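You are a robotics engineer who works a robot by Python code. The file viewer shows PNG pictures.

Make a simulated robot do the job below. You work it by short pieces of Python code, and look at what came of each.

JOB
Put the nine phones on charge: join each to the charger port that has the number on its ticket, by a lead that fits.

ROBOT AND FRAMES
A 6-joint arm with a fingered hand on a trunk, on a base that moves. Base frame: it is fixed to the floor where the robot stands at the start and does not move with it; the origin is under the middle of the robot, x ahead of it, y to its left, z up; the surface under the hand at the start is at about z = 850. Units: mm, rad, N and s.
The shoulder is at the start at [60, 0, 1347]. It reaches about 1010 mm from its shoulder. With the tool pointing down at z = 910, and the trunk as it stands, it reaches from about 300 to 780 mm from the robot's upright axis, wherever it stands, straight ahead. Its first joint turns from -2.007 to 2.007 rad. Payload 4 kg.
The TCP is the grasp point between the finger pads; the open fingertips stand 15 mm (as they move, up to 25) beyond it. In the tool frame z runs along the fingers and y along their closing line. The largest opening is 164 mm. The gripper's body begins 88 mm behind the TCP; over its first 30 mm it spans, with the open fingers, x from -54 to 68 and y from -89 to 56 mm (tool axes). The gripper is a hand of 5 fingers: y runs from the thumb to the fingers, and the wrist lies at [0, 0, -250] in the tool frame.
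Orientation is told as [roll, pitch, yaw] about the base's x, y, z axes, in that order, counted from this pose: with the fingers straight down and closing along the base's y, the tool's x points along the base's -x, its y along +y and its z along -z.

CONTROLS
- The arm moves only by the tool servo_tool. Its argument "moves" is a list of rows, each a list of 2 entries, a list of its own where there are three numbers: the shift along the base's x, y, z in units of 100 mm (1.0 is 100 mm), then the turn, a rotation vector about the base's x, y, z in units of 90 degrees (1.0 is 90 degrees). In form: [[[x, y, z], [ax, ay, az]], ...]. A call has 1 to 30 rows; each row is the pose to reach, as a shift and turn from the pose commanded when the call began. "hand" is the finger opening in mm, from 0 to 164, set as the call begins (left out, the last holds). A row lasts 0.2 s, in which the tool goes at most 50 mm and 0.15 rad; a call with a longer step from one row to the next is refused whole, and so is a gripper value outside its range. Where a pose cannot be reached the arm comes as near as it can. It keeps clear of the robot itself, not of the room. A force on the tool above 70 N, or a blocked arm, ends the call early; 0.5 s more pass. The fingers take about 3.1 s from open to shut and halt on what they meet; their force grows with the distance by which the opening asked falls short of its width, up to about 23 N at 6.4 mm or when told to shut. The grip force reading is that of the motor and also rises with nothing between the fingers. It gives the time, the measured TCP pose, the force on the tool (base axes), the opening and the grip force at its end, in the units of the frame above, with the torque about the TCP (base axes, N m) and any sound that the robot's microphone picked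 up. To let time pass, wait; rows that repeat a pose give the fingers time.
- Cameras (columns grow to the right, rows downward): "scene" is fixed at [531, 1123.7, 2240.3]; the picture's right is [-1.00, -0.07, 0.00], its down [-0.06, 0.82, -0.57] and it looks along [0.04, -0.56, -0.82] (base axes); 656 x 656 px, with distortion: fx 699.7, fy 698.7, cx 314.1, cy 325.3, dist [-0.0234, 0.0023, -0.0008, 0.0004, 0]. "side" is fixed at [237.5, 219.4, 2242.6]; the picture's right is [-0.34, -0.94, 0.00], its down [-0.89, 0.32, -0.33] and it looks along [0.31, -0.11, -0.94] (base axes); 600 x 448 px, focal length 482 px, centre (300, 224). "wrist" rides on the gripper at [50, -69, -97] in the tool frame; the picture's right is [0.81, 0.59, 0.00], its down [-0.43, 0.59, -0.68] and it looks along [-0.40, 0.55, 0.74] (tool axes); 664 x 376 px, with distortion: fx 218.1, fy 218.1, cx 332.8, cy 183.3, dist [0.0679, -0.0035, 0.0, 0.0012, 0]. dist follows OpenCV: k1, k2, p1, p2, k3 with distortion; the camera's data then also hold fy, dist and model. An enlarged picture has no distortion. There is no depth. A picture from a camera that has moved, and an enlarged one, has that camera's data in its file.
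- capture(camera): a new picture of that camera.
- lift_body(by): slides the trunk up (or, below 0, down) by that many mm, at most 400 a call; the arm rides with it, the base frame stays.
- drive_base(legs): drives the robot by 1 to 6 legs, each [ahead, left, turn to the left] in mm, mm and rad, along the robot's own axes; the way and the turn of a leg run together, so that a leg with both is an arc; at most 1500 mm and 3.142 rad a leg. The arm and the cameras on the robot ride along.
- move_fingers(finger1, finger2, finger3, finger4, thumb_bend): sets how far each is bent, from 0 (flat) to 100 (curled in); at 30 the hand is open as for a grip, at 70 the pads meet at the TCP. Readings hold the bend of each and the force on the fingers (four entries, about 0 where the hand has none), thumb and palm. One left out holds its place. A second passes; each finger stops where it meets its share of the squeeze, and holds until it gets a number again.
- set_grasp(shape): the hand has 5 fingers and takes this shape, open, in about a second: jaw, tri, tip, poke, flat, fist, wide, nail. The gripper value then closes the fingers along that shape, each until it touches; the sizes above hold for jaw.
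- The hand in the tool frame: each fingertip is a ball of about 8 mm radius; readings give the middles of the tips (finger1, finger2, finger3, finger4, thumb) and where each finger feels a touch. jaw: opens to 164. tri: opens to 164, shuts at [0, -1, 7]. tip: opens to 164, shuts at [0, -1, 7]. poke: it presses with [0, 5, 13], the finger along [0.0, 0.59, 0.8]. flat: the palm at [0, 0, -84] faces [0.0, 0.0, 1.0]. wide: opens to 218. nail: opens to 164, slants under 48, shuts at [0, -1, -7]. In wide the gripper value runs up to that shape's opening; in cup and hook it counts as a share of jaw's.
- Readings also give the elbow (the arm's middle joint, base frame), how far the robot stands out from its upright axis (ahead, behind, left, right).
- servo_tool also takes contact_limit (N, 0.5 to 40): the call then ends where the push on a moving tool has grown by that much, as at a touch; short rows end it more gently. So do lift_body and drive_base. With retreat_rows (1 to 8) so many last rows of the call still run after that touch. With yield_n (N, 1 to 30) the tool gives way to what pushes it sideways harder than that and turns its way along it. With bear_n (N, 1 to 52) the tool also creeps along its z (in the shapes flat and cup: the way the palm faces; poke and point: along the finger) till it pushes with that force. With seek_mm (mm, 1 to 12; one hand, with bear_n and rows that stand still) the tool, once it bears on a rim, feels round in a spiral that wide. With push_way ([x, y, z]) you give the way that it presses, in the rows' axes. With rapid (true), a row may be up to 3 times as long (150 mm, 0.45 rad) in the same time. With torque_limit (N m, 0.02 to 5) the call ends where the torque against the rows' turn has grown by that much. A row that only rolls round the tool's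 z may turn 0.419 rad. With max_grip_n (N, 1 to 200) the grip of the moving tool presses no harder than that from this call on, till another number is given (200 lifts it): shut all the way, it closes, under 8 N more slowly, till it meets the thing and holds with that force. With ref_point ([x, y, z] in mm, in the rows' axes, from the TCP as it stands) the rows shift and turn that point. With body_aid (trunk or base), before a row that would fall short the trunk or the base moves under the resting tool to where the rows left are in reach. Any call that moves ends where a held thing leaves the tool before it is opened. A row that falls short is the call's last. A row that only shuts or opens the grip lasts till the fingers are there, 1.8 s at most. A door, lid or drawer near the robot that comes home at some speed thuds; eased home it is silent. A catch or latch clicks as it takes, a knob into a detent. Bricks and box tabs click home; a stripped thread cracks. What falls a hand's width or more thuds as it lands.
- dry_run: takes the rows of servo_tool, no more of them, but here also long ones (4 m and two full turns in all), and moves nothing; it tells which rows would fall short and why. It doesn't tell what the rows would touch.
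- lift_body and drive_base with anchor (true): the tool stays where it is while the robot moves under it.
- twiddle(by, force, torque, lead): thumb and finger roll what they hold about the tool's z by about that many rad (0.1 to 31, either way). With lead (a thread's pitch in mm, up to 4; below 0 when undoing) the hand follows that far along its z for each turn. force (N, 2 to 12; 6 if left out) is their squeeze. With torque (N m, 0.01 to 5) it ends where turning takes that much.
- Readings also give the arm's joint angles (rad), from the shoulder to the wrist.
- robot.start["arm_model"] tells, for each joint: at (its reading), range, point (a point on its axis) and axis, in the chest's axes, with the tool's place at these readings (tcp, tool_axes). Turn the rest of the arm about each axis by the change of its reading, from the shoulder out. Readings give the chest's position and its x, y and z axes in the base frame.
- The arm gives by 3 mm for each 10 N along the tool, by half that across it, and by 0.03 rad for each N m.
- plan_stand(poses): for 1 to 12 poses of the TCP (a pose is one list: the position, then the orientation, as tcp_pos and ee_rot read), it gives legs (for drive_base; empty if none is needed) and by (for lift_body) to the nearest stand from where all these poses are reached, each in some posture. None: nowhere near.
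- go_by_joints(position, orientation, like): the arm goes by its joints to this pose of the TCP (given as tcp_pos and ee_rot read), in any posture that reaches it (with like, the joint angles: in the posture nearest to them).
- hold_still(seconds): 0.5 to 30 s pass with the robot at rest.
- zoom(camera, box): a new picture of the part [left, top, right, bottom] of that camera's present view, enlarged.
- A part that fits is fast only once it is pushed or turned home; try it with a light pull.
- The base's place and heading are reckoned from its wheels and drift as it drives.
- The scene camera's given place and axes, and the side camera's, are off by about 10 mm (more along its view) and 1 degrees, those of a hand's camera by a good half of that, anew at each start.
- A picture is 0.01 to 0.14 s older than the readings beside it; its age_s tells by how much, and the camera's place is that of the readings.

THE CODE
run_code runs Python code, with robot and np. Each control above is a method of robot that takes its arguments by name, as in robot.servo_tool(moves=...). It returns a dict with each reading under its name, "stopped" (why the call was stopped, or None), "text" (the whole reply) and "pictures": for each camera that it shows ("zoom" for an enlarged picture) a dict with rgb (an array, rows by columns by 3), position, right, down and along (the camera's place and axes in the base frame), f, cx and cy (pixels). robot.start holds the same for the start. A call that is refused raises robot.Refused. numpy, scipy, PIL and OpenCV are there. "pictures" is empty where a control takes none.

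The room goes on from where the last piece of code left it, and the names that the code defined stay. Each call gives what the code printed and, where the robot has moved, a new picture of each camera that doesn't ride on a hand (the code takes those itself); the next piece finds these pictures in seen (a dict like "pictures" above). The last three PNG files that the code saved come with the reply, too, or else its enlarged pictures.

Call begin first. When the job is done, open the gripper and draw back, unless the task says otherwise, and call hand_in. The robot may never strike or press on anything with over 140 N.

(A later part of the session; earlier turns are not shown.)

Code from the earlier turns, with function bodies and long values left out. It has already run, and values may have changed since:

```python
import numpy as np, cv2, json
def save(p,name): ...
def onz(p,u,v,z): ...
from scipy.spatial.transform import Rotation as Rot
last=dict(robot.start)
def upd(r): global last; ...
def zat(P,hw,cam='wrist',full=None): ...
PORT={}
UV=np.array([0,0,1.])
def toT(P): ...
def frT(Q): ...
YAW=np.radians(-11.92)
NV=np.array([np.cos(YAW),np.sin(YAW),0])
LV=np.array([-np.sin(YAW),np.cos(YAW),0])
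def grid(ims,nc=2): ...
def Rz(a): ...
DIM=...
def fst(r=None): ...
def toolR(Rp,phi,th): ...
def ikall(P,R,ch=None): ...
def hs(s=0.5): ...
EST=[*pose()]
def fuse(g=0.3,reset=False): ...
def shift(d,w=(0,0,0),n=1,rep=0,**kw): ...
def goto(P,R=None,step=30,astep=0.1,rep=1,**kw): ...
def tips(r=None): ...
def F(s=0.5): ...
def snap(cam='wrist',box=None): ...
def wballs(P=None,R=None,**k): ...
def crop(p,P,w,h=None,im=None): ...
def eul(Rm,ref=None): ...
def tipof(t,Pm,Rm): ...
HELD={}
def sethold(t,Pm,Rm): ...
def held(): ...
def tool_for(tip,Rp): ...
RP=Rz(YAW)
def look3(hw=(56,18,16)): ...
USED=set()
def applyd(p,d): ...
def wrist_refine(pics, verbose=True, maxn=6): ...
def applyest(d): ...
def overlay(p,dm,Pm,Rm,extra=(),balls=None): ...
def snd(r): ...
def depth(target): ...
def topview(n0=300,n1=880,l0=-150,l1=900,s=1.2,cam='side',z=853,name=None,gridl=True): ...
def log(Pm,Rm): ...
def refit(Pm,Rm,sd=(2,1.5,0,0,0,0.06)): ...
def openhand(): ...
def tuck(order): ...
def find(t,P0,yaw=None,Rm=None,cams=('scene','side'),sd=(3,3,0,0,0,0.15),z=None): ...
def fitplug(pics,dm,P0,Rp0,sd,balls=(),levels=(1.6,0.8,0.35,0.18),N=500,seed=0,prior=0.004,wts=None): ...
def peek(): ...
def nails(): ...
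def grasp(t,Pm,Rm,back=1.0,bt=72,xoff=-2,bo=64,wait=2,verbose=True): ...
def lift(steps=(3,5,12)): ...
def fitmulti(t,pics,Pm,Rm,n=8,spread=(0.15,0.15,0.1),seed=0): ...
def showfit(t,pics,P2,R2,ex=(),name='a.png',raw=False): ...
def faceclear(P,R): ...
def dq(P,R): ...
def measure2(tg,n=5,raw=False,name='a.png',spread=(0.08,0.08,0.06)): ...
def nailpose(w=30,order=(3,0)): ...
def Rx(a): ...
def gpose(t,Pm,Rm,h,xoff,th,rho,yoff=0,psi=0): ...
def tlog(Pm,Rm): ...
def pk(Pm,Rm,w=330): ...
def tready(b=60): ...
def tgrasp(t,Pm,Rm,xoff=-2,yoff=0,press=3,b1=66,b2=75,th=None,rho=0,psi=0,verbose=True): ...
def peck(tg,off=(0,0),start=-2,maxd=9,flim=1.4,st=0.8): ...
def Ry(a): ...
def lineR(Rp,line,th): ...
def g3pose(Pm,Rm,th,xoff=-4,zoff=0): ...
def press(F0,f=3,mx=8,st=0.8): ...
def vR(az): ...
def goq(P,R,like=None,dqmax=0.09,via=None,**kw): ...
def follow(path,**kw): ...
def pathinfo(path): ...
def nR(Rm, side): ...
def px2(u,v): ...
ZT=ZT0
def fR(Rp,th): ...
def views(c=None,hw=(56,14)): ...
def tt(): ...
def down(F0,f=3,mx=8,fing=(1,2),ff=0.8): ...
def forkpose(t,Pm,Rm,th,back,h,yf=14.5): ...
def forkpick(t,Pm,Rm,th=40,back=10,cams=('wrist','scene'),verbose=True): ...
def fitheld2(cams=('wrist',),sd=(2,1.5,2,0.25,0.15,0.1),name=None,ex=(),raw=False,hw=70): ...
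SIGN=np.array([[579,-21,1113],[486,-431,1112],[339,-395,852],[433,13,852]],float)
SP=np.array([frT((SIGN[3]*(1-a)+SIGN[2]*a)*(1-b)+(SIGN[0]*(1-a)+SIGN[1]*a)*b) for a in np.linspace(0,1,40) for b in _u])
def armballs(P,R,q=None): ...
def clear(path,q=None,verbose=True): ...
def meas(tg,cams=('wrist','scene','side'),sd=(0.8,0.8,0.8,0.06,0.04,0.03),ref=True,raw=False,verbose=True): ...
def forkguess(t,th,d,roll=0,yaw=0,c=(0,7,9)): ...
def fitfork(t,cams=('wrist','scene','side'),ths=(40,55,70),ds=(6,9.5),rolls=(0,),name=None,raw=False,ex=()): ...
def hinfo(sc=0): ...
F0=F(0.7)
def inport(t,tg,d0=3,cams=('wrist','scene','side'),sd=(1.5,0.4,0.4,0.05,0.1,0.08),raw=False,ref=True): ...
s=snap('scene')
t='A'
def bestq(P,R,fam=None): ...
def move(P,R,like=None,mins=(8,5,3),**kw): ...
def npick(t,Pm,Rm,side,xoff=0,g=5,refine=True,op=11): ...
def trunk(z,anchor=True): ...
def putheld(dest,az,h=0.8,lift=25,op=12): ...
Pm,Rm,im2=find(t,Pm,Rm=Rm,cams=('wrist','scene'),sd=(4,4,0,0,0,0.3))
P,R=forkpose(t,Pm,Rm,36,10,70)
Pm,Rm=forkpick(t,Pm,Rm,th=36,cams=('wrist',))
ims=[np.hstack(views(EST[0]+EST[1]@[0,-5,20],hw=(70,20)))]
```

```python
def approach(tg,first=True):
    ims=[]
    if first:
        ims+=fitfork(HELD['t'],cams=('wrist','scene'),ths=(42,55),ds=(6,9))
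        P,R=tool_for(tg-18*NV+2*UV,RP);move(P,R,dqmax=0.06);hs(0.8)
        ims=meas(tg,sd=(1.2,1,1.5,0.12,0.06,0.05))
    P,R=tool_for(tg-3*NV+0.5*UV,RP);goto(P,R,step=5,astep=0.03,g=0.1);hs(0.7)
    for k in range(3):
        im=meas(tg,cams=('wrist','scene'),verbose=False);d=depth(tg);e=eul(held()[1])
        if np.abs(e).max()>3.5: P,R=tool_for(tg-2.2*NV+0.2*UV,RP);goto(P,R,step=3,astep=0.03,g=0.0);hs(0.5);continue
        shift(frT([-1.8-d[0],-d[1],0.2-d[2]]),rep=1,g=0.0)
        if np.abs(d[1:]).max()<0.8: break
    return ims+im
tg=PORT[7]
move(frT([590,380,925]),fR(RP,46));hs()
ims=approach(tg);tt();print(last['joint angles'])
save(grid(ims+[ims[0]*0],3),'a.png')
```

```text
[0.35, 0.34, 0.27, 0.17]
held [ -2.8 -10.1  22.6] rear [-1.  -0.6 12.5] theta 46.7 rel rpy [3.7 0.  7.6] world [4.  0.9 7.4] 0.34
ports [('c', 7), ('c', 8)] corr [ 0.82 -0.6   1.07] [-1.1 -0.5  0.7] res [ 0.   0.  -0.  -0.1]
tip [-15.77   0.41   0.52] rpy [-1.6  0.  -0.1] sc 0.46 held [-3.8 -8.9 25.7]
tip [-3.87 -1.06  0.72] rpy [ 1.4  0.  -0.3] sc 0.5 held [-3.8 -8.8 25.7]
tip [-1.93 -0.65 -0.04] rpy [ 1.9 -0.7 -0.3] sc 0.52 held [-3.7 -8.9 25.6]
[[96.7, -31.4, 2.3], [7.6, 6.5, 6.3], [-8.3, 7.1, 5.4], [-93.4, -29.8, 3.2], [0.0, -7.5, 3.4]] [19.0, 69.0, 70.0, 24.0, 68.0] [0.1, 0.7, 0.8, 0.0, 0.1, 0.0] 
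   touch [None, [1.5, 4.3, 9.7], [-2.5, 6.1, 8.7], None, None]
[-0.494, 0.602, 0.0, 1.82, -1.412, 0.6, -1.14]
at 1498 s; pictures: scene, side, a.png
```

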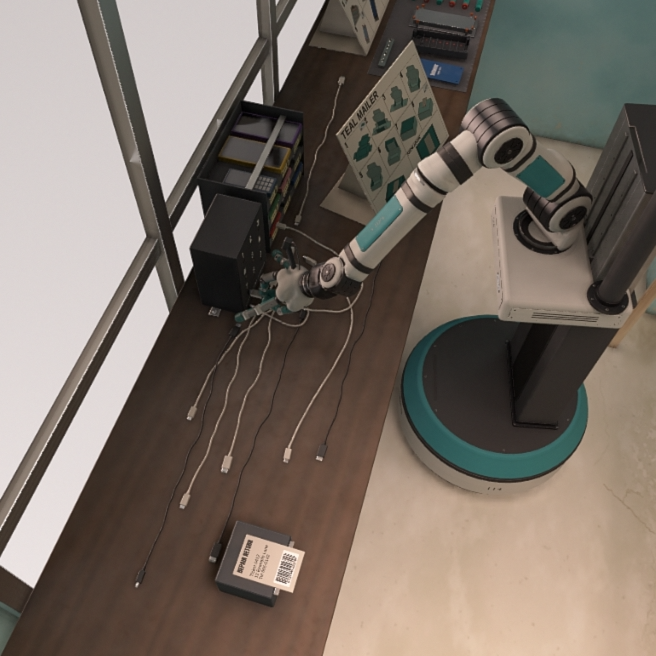

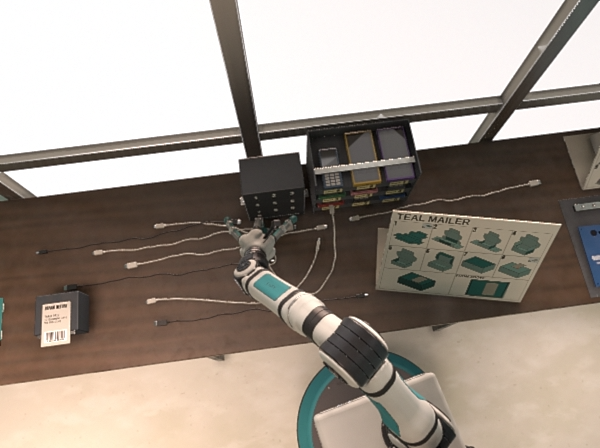

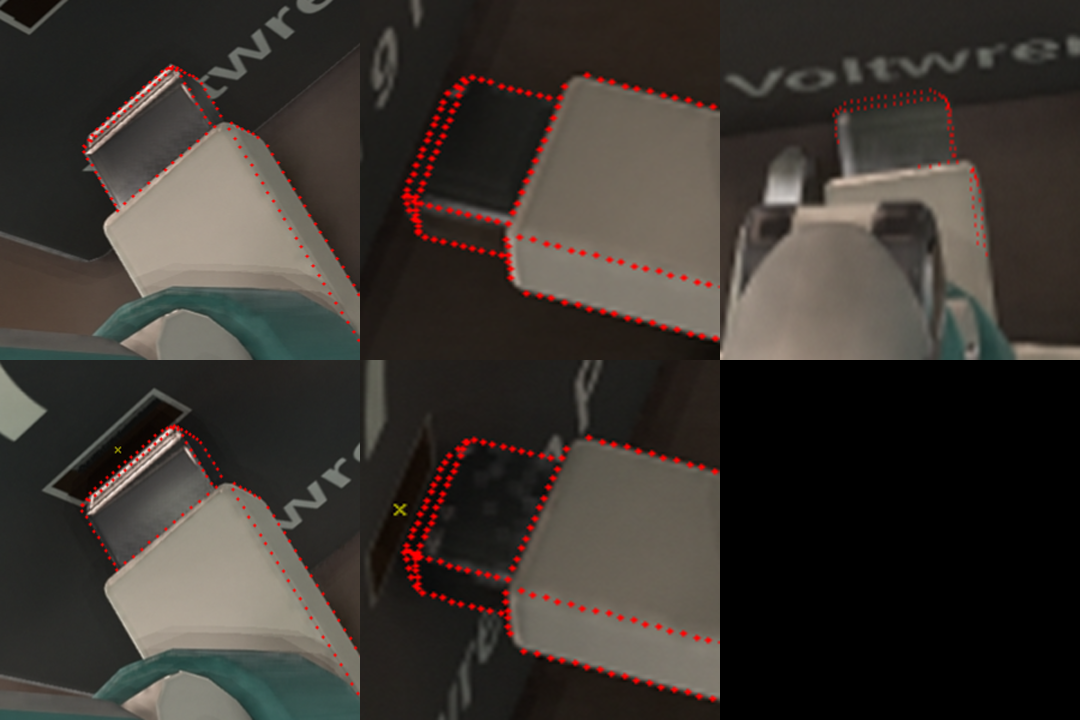

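```python
SN=[]
def heard(*rs):
    o=[l for r in rs for l in r['text'].split('\n') if l.startswith('heard')];SN.extend(o);return o
def inport(t,tg,d0=3,cams=('wrist','scene'),raw=False,ref=True,e0=(0,0,0),Rp=None):
    if ref: applyest(wrist_refine(None,False))
    R0=(RP if Rp is None else Rp)@Rot.from_euler('xyz',e0,degrees=True).as_matrix();Pm=tg+NV*d0-R0[:,0]*(DIM[t]['l']+DIM[t]['L']/2);c=tg-10*NV
    pics=[zat(c,{'wrist':56,'scene':24,'side':24}[k],k) for k in cams]
    bl=wballs()[:-2]+[(tg+NV*4.5+LV*y,4.5) for y in(-5,0,5)]+[(tg+NV*9+LV*y,5) for y in(-5,0,5)]
    P2,R2,sc,mu=fitplug(pics,DIM[t],Pm,R0,(1.8,1,1.2,0.05,0.1,0.07),balls=bl,levels=(0.9,0.5,0.25,0.18),N=300,prior=0.001)
    HELD['t']=t;sethold(t,P2,R2);print('  in port: tip',depth(tg).round(1),'rpy',eul(R2).round(1),round(sc,2),'rear',(HELD['P']-HELD['R'][:,0]*DIM[t]['L']/2).round(1))
    return showfit(t,pics,P2,R2,[tg],None,raw)
def step(d,F0):
    r=shift(frT(d),rep=1,g=0.0);Fm=toT(F(0.5)-F0);h=heard(r,last);print(np.round(d,1),'F',Fm.round(1),last['finger forces'][:5],h,r['stopped'] or '');return Fm,h,r
def enter(tg):
    global F0;F0=F(0.7);t=HELD['t']
    for k in range(7):
        Fm,h,r=step([2.2 if k==0 else 1.5,0,0],F0)
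        if Fm[0]<-2.2 or h or r['stopped']: break
    return inport(t,tg,2.5)
def pushhome(tg,fmax=15,n=7,cams=('wrist','scene')):
    t=HELD['t'];Lr=DIM[t]['L']+DIM[t]['l']-2;ims=[]
    for k in range(n):
        d=depth(tg);e=eul(held()[1]);Fm=toT(F(0.5)-F0)
        dl=np.clip(np.radians(e[2])*Lr,-2.5,2.5);dz=np.clip(-np.radians(e[1])*Lr,-3,3)
        adv=0 if Fm[0]<-fmax else (3 if max(abs(e[1]),abs(e[2]))<5 else 1)
        hh=[]
        for j in range(2):
            Fm,h,r=step([adv/2,dl/2,dz/2+adv*0.12],F0);hh+=h
            if h: break
        ims=inport(t,tg,DIM[t]['l'] if hh else max(2,d[0]+0.5),cams=cams)
        if hh: return True,ims
        if max(last['finger forces'][1:3])<0.3 or adv==0 and max(abs(e[1]),abs(e[2]))<3: break
    return False,ims
ims=enter(tg)
d=depth(tg)
if d[0]>1 and np.abs(d[1:]).max()<1.5:
    ok,im=pushhome(tg);print(ok);ims+=im
save(grid(ims,2),'a.png')
```

```text
[2.2 0.  0. ] F [-1.   0.1 -0.3] [0.1, 0.7, 0.9, 0.1, 0.0] [] 
[1.5 0.  0. ] F [-1.8  0.4 -0.1] [0.1, 1.1, 1.0, 0.1, 0.0] [] 
[1.5 0.  0. ] F [-3.   0.2 -0. ] [0.0, 1.3, 1.3, 0.0, 0.0] [] 
  in port: tip [ 1.7  0.6 -0.1] rpy [ 1.9 -1.2 -1.8] 0.53 rear [-1.6  1.6 15. ]
[ 1.5 -0.5  0.7] F [-4.   0.3  0.1] [0.0, 1.5, 1.3, 0.0, 0.0] [] 
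[ 1.5 -0.5  0.7] F [-5.6  0.  -0.2] [0.1, 1.9, 1.6, 0.0, 0.0] [] 
  in port: tip [ 2.7  0.2 -0.2] rpy [ 0.  -1.1 -1.7] 0.49 rear [-1.6  2.7 15. ]
[ 1.5 -0.5  0.7] F [-5.9 -0.1 -0.5] [0.0, 2.6, 1.9, 0.1, 0.0] [] 
[ 1.5 -0.5  0.7] F [-4.9  0.7 -0.8] [0.1, 2.5, 4.0, 0.0, 0.0] [] 
  in port: tip [ 3.3  0.2 -0. ] rpy [-0.7 -4.2  0.3] 0.45 rear [-1.2  7.2 15.1]
[1.5 0.1 1.6] F [-6.9  0.2 -0.7] [0.1, 3.8, 4.5, 0.0, 0.1] [] 
[1.5 0.1 1.6] F [-8.4  0.7 -1.2] [0.0, 5.4, 4.8, 0.0, 0.0] [] 
  in port: tip [3.7 1.  1.2] rpy [ 0.  -1.8 -0.6] 0.34 rear [-0.9  7.6 16.3]
[ 1.5 -0.2  0.9] F [-10.4   0.4  -0.8] [0.0, 5.3, 6.3, 0.1, 0.0] [] 
[ 1.5 -0.2  0.9] F [-12.4   1.   -0.8] [0.0, 5.8, 7.5, 0.1, 0.0] [] 
  in port: tip [5.1 0.1 0.2] rpy [-0.8 -2.8  1.7] 0.45 rear [-0.6 10.  15.9]
[1.5 0.5 1.2] F [-9.5  0.2 -0.6] [0.1, 5.7, 5.7, 0.1, 0.0] [] 
[1.5 0.5 1.2] F [-9.7  0.2 -0.6] [0.0, 6.3, 5.2, 0.0, 0.0] ['heard: snap'] 
  in port: tip [9.2 0.2 0.2] rpy [1.  1.  1.4] 0.48 rear [-0.5 10.8 16.8]
True
at 1516 s; pictures: scene, side, a.png
```

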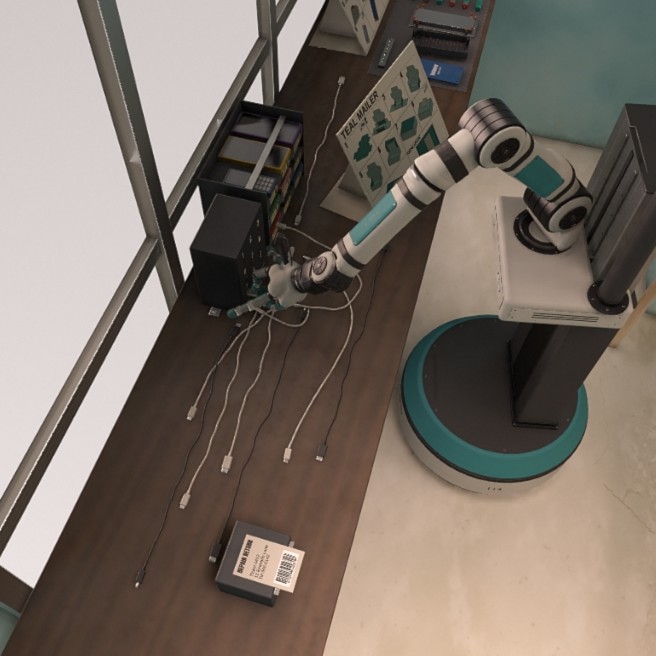

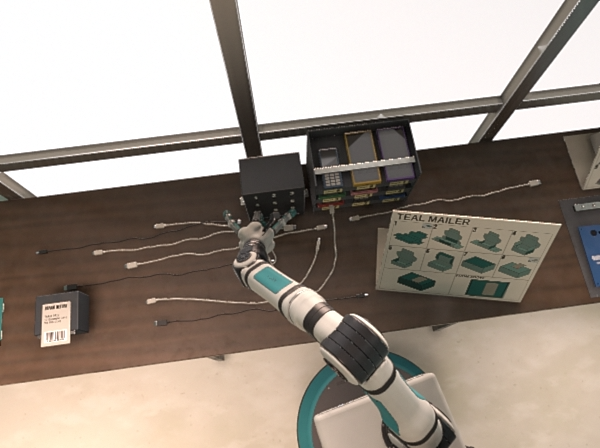

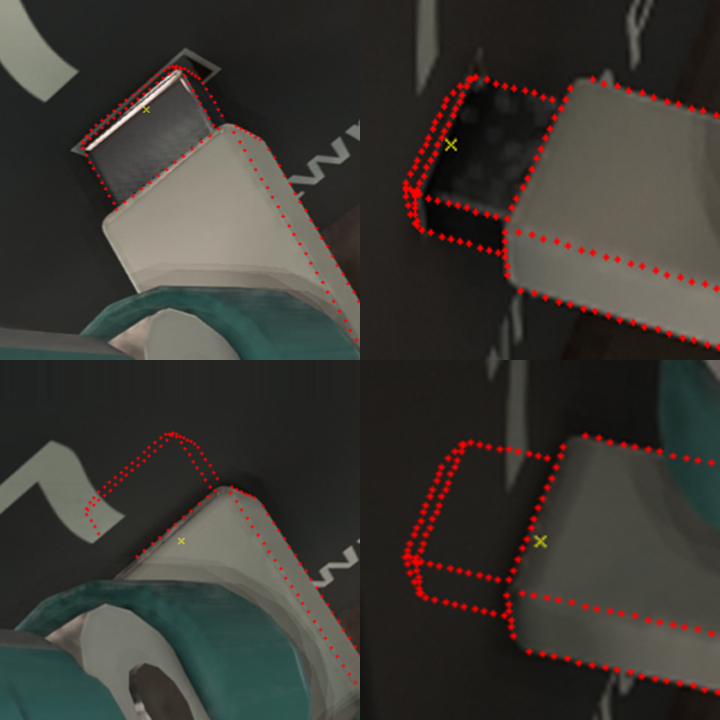

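```python
def release(tg,key,check=True,Rp=None):
    t=HELD['t'];Rp=RP if Rp is None else Rp;n_,u_=Rp[:,0],Rp[:,2]
    r=shift(n_*1.0,rep=1,g=0);r=shift(-n_*12-u_*3.5,n=3,rep=1,g=0);heard(r)
    r=shift([0,0,0],rep=2,hand=26);heard(r);r=shift(-n_*10+u_*24,n=3,rep=1);h=heard(r);hs()
    USED.add(key) if isinstance(USED,set) else USED.append(key)
    ims=inport(t,tg,DIM[t]['l']) if check else [];HELD.clear();print(h);return ims
ims=release(tg,('c',7))
move(frT([560,330,1060]),fR(RP,36));move(frT([330,180,1100]),fR(RP,10))
save(np.hstack(ims),'a.png');topview(290,760,-100,800,s=1.3,cam='scene',name='b.png')
```

```text
in port: tip [7.5 0.6 0.8] rpy [ 0.1  1.7 -1.1] 0.4 rear [-4.7 15.5 44.9]
[]
Traceback (most recent call last):
  File "code125", line 9, in <module>
    move(frT([560,330,1060]),fR(RP,36));move(frT([330,180,1100]),fR(RP,10))
                                        ~~~~^^^^^^^^^^^^^^^^^^^^^^^^^^^^^^^
  File "code120", line 8, in move
    if q is None: raise RuntimeError('no ik')
                  ^^^^^^^^^^^^^^^^^^^^^^^^^^^
RuntimeError: no ik
at 1522 s; pictures: scene, side, 2468_zoom.png, 2470_zoom.png, 2472_zoom.png
```

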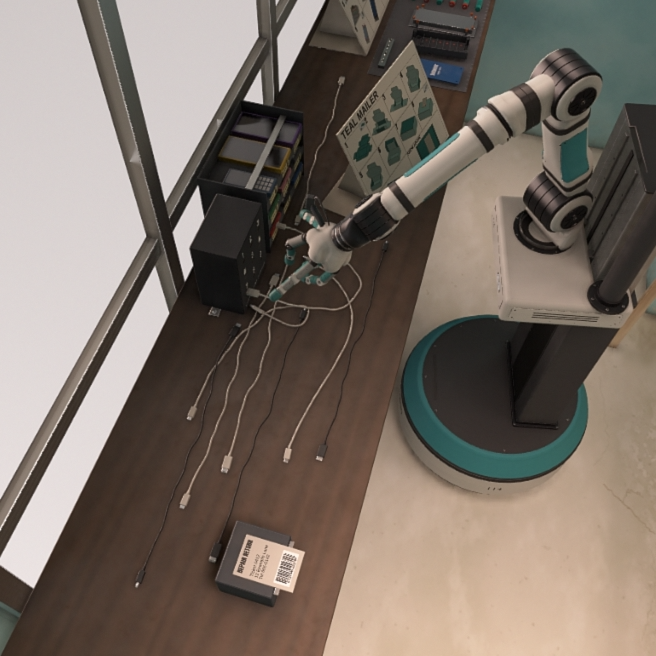

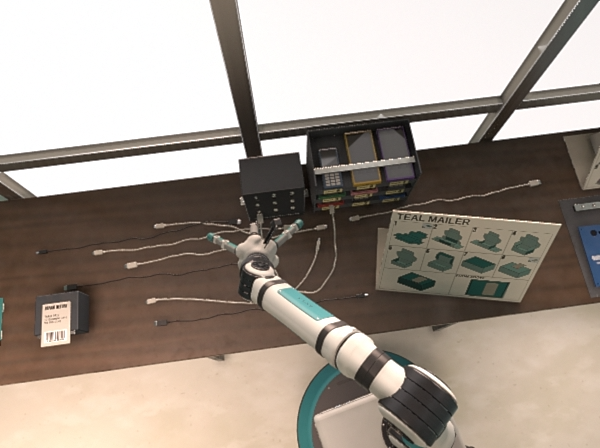

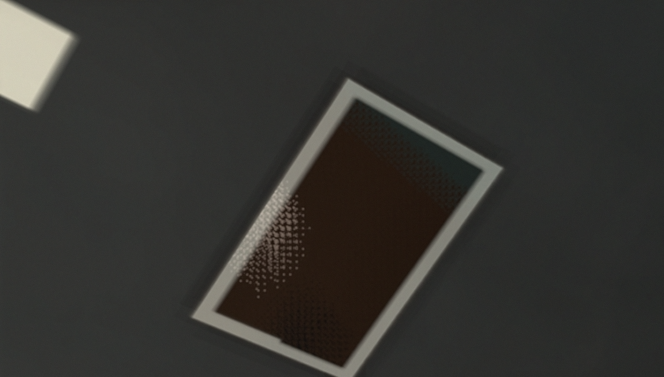

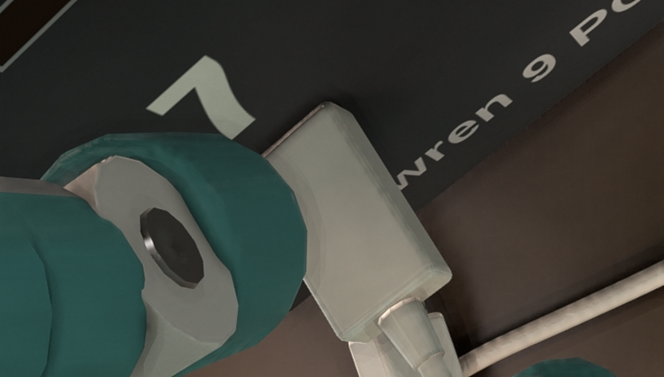

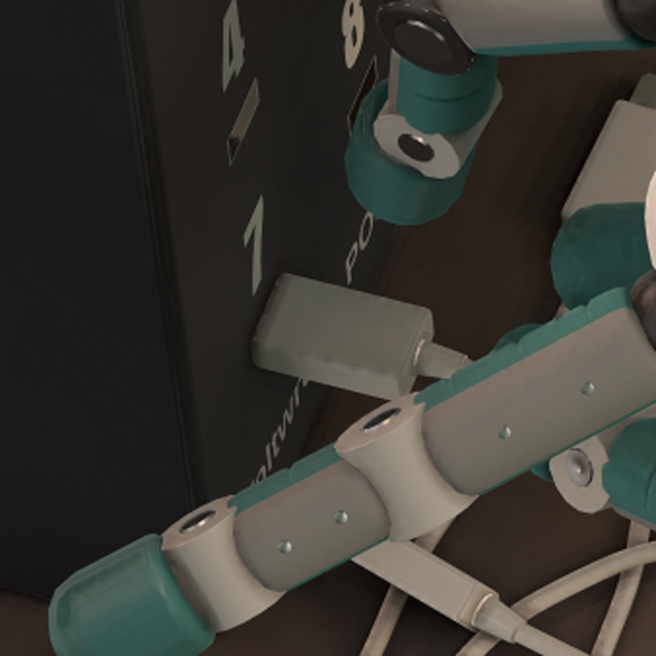

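```python
topview(290,760,-100,800,s=1.3,cam='scene',name='b.png')
upd(robot.set_grasp(shape='fist'));print(last['fingertips'])
move(frT([470,110,900]),vR(-60));goto(frT([470,85,885]),vR(-60));F0=F()
s0=zat(frT([500,0,960]),70,'side')
r=shift(-LV*45,n=9,contact_limit=4);print(r['stopped'],toT(EST[0]),toT(F()-F0),last['finger forces'],heard(r))
s1=zat(frT([500,0,960]),70,'side');s2=zat(frT([470,20,900]),60,'scene')
shift(LV*25,n=3,rep=1)
save(np.hstack([s1['rgb'],cv2.resize(s2['rgb'],(448,448))]),'a.png')
```

```text
[[6.4, -21.1, -9.8], [5.2, -11.4, -9.1], [-5.2, -9.7, -7.7], [-3.0, -18.9, -8.4], [1.0, 11.1, -23.1]]
None [471.06  40.43 884.83] [ 0.52 -0.03 -0.2 ] [0.0, 0.1, 0.0, 0.2, 0.0, 0.0] []
at 1533 s; pictures: scene, side, b.png, a.png
```

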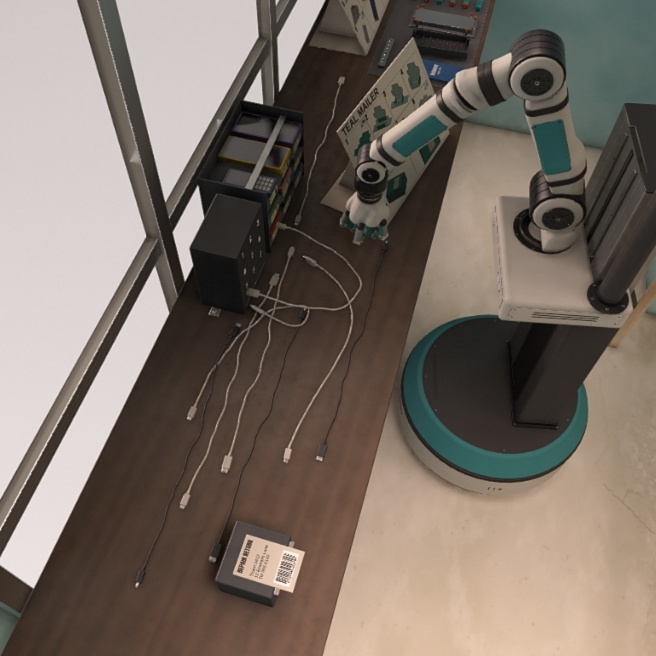

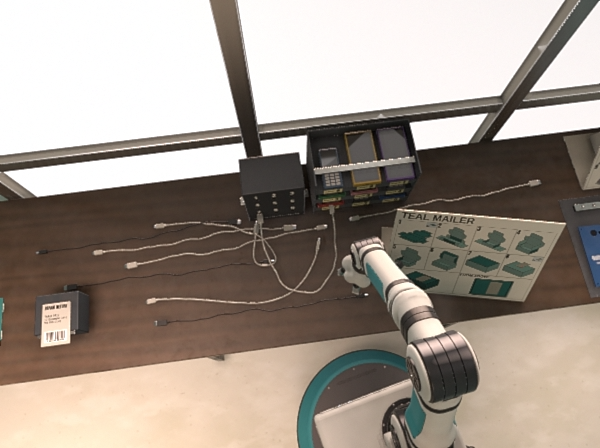

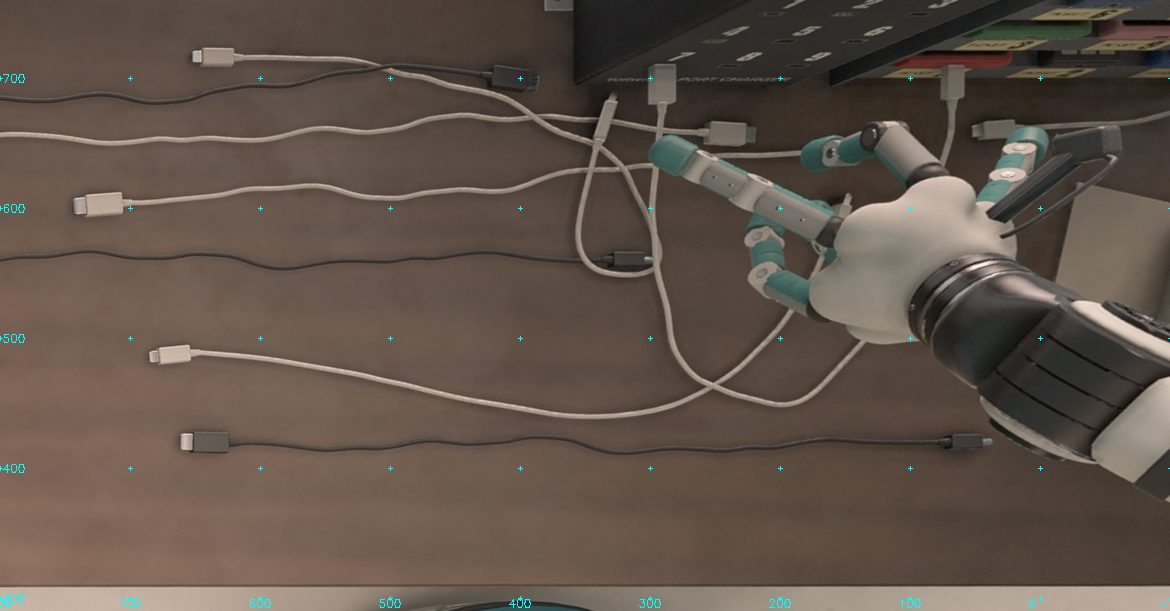

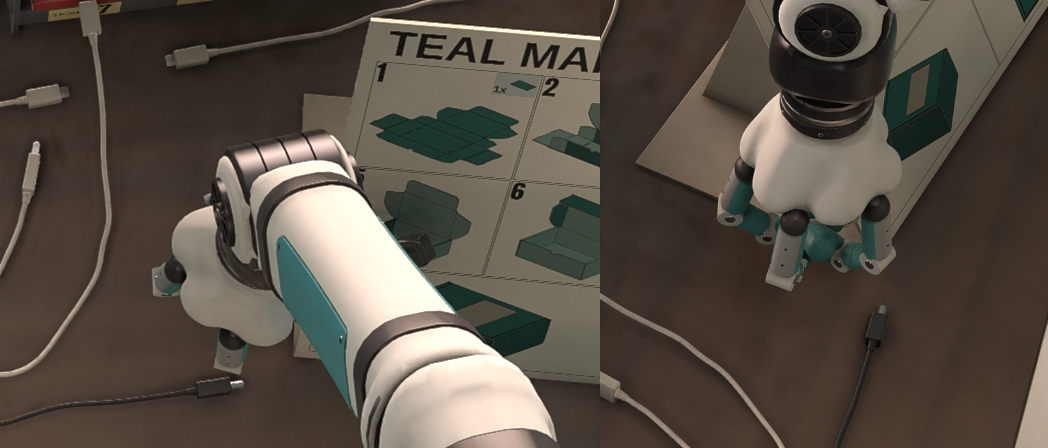

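```python
shift([0,40,120],n=5);move(frT([420,330,1050]),vR(-30))
topview(290,880,-800,150,s=1.2,cam='side',name='a.png',z=850);topview(290,880,-800,150,s=1.2,cam='scene',name='b.png',z=850)
```

```text
at 1537 s; pictures: scene, side, a.png, b.png
```

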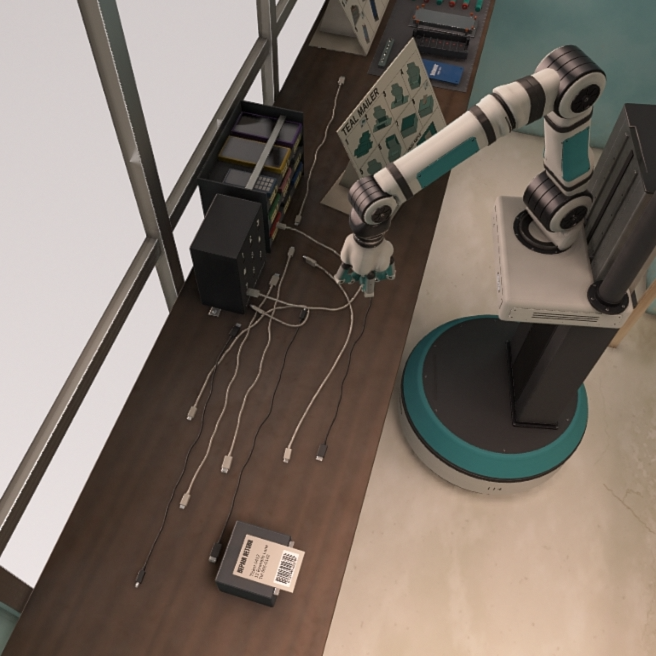

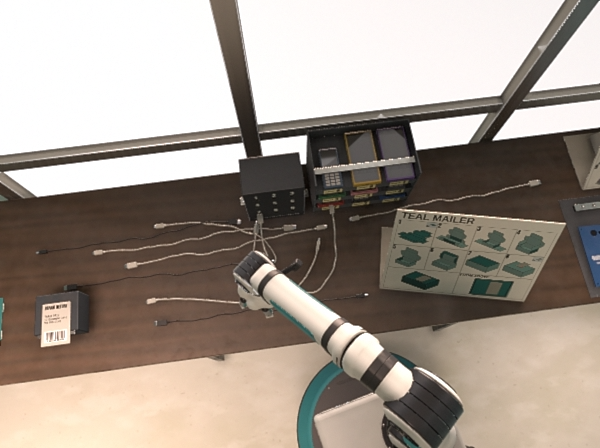

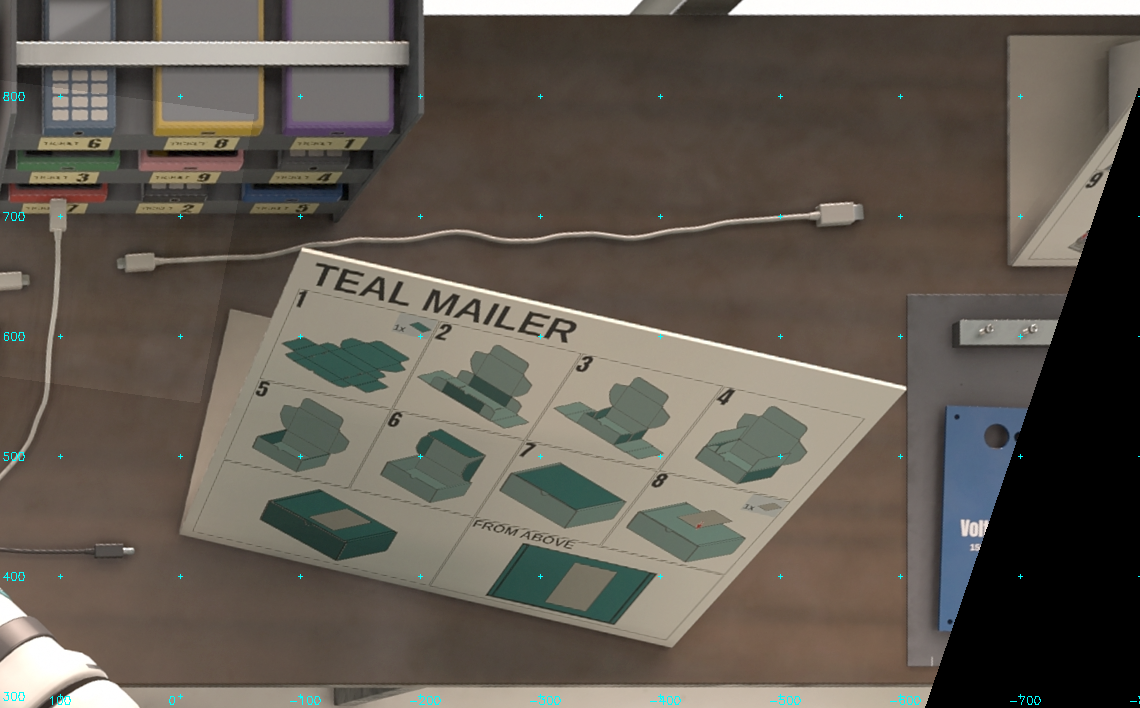

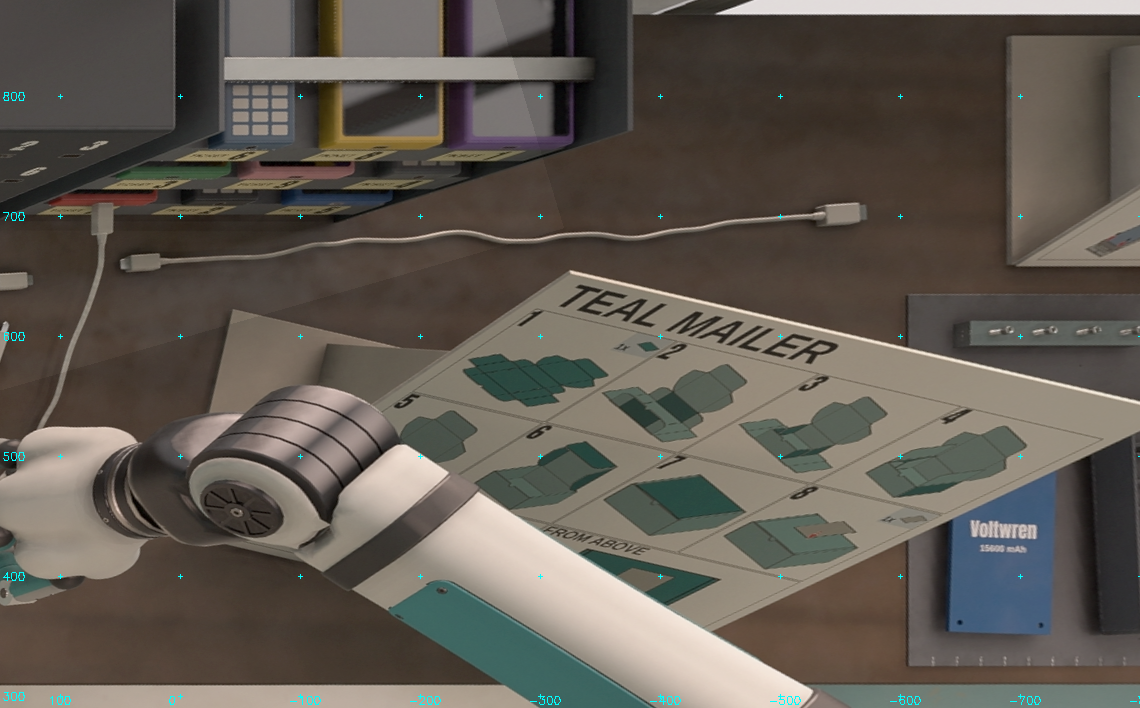

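```python
SIGN0=SIGN.copy()
move(frT([472,90,900]),vR(-60));goto(frT([472,50,885]),vR(-60))
r=shift(-LV*75,n=15,contact_limit=8);print(r['stopped'],toT(EST[0]),heard(r),last['joint angles'])
topview(290,760,-700,100,s=1.0,cam='side',name='a.png',z=850)
```

```text
None [472.97 -25.19 884.21] [] [0.297, 0.265, 0.0, 2.197, -0.007, 0.677, -2.18]
at 1546 s; pictures: scene, side, a.png
```

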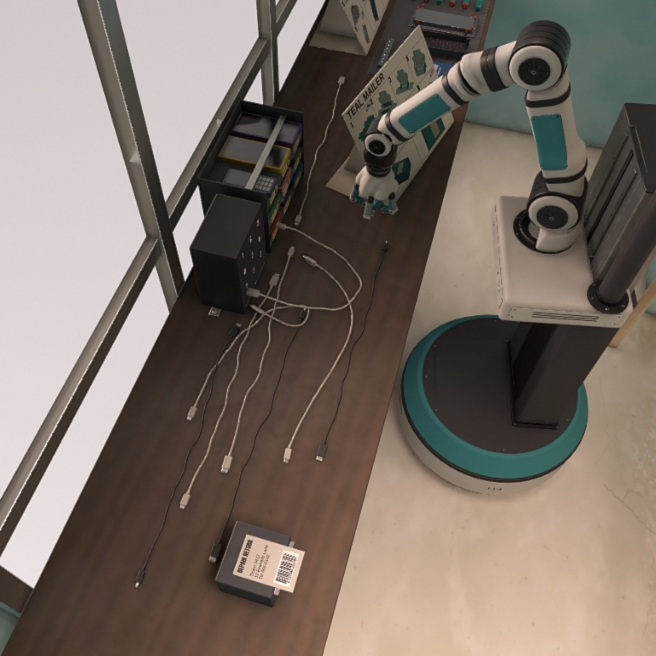

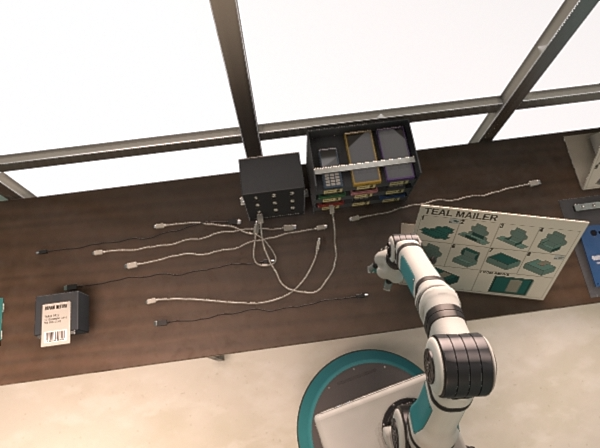

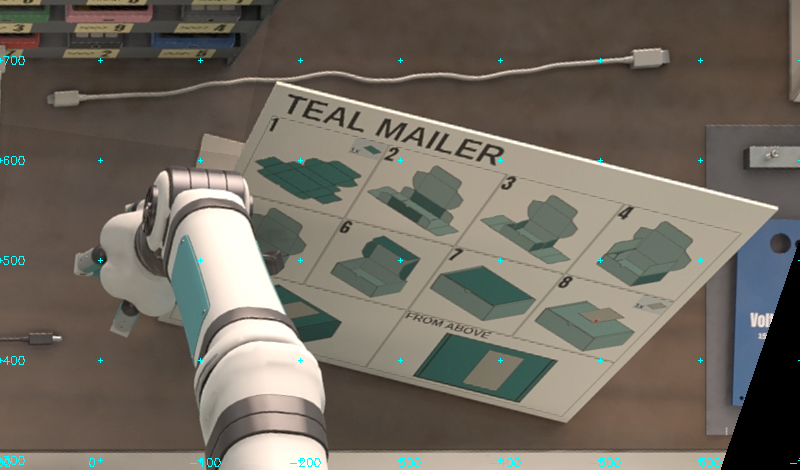

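```python
r=shift(-LV*68,n=14,contact_limit=8);print(r['stopped'],toT(EST[0]),heard(r))
shift(LV*60,n=4);shift([0,0,80],n=3);move(frT([480,250,1050]),vR(-30))
topview(290,760,-700,100,s=1.0,cam='side',name='a.png',z=850)
s=snap('scene');d=snap('side');save(s,'b.png')
```

```text
None [473.03 -93.37 884.21] []
clear [ -3. 130. 140.] [-0.31  0.18  0.    1.83 -0.    1.14 -2.1 ]
Traceback (most recent call last):
  File "code129", line 3, in <module>
    shift(LV*60,n=4);shift([0,0,80],n=3);move(frT([480,250,1050]),vR(-30))
                                         ~~~~^^^^^^^^^^^^^^^^^^^^^^^^^^^^^
  File "code120", line 10, in move
    if any(a<b for a,b in zip(m,mins)): print('clear',np.round(m),np.round(q,2));raise RuntimeError('too close')
                                                                                 ^^^^^^^^^^^^^^^^^^^^^^^^^^^^^^^
RuntimeError: too close
at 1552 s; pictures: scene, side
```

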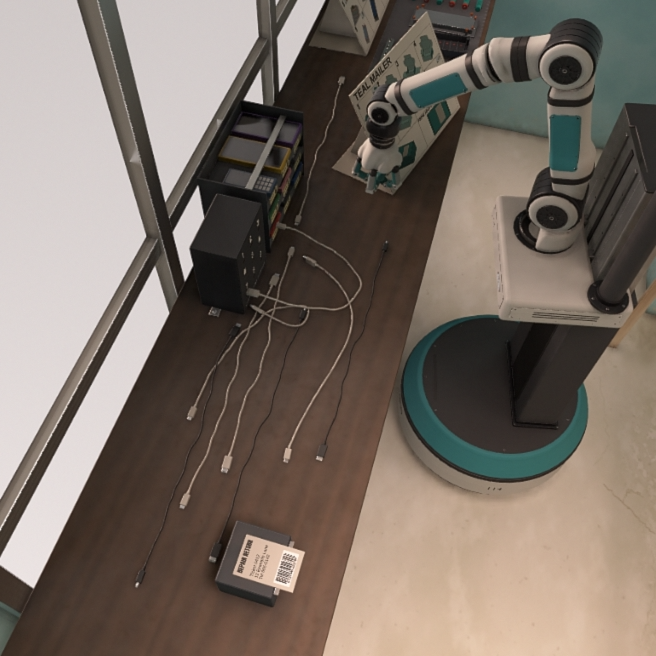

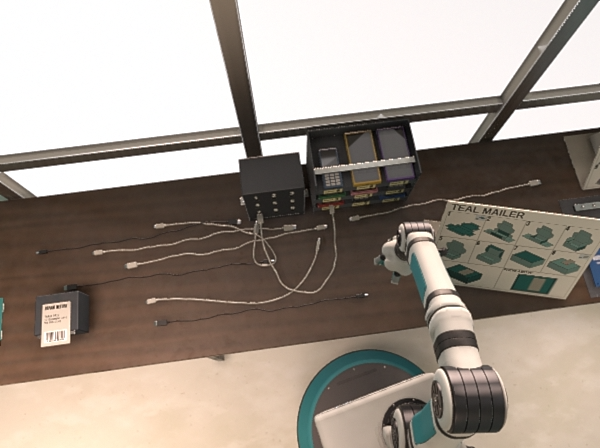

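```python
s=snap('scene');d=snap('side')
def setsign(S4):
    global SIGN,SP
    SIGN=np.array(S4,float);SP=np.array([frT((SIGN[3]*(1-a)+SIGN[2]*a)*(1-b)+(SIGN[0]*(1-a)+SIGN[1]*a)*b) for a in np.linspace(0,1,40) for b in np.linspace(0,1,25)])
setsign([toT(onz(d,447,202,1113)),toT(onz(s,429,13,1113)),toT(onz(d,565,299,852)),toT(onz(s,392,194,852))]);print(SIGN.round())
move(frT([480,250,1050]),vR(-30))
topview(290,760,-700,100,s=1.0,cam='side',name='a.png',z=850)
upd(robot.set_grasp(shape='poke'));fst()
save(zat(EST[0]+[0,0,40],50,'scene'),'b.png')
```

```text
[[ 584. -162. 1113.]
 [ 468. -564. 1113.]
 [ 331. -530.  852.]
 [ 445. -128.  852.]]
[76.0, 76.0, 76.0, 76.0, 84.0] [[23.4, -8.3, -31.1], [15.3, 20.1, -31.1], [-15.0, 21.1, -31.7], [-22.5, -8.4, -28.1], [-0.3, 3.7, 5.3]] [0.0, 0.0, 0.0, 0.0, 0.0, 0.1] 0.1 0.0
at 1557 s; pictures: scene, side, a.png, b.png
```

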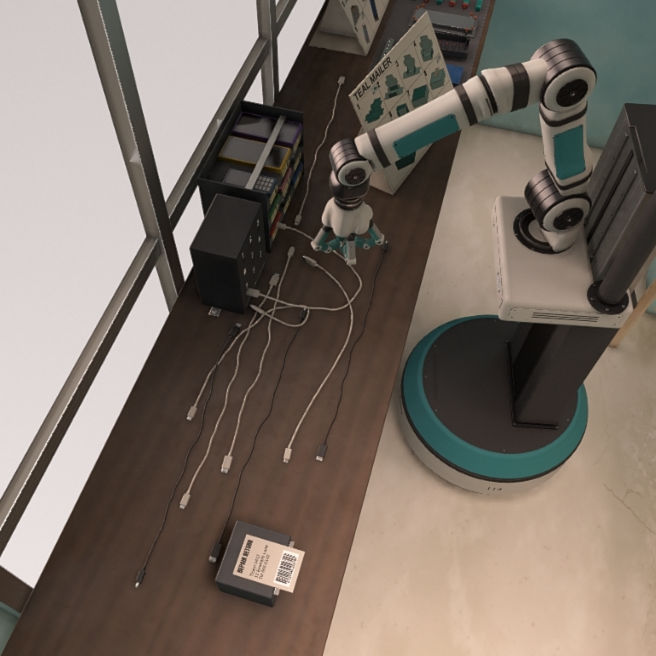

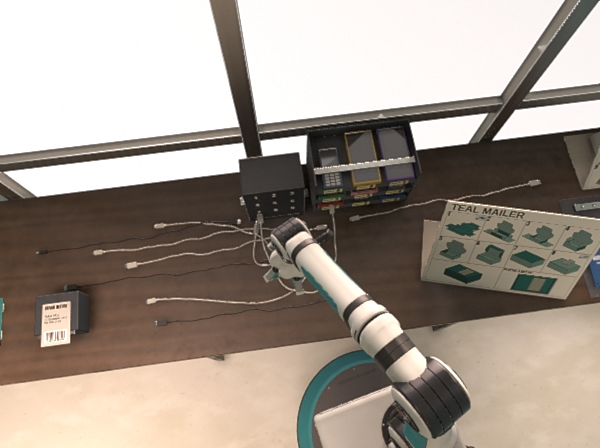

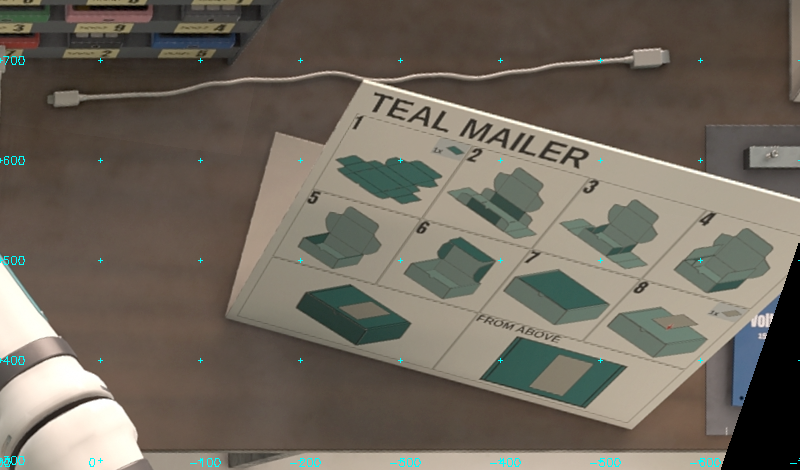

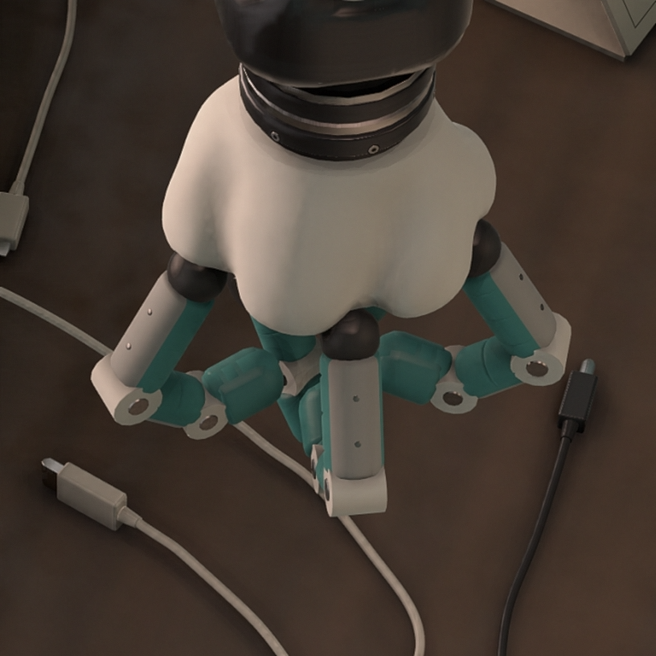

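```python
t='C';Pm,Rm,ims=find(t,frT([661,34,854]),yaw=YAW+np.radians(92),cams=('side','scene'))
def pokepose(X,phi=-105,th=35,az=0):
    R=toolR(RP@Rz(np.radians(az)),np.radians(phi),np.radians(th));return np.array(X)-R@[0,4,5.5],R
for phi in(-110,-70):
    P,R=pokepose(Pm+[0,0,12],phi);print(phi,[np.round(q,2).tolist() for q in ikall(P,R)])
P,R=pokepose(Pm+[0,0,12],-110);print(faceclear(P,R))
save(grid(ims,2),'a.png')
```

```text
find C [659.79  33.95 853.5 ] [ 0.   0.  93.4] 0.57
-110 [[0.17, 0.48, 0.0, 2.06, -2.06, 0.03, -0.7], [0.17, 0.48, 0.0, 2.06, 1.09, -0.03, 2.44]]
-70 [[0.16, 0.48, 0.0, 2.06, -1.99, 0.03, -1.46], [0.16, 0.48, 0.0, 2.06, 1.15, -0.03, 1.68]]
(array([-31., -46., -40., -21., -15.]), -42, -35)
at 1557 s; pictures: a.png
```

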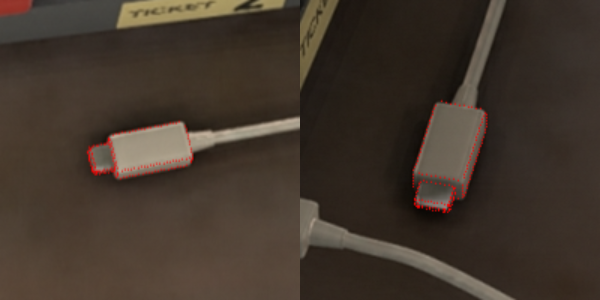

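```python
trunk(940)
X=Pm.copy();X[2]=ZT+60;P,R=pokepose(X-40*NV,-110);move(P,R);print(last['joint angles'])
X[2]=ZT+22;P,R=pokepose(X-2*NV,-110);goto(P,R,step=10);F0=F()
for i in range(14):
    shift([0,0,-1],rep=1,g=0.1);Fm=F()-F0
    if Fm[2]>2: break
print(toT(tips()[4]),Fm,last['finger forces'])
z1=zat(Pm,20,'scene')
r=shift(frT([-105,10,0]),n=14,rep=1);print(r['stopped'],F()-F0,last['finger forces'])
z2=zat(Pm-105*NV,20,'scene');shift([0,0,50],n=3,rep=1)
save(np.hstack([cv2.resize(z['rgb'],(440,440)) for z in(z1,z2)]),'a.png')
```

```text
[0.161, 0.099, 0.0, 2.129, -0.101, 0.3, -2.662]
[661.54  33.19 861.88] [ 0.01 -0.21  4.48] [0.0, 0.0, 0.0, 0.0, 3.8, 0.1]
None [ 1.28 -1.69  5.53] [0.0, 0.0, 0.1, 0.0, 5.8, 0.1]
at 1582 s; pictures: scene, side, a.png
```

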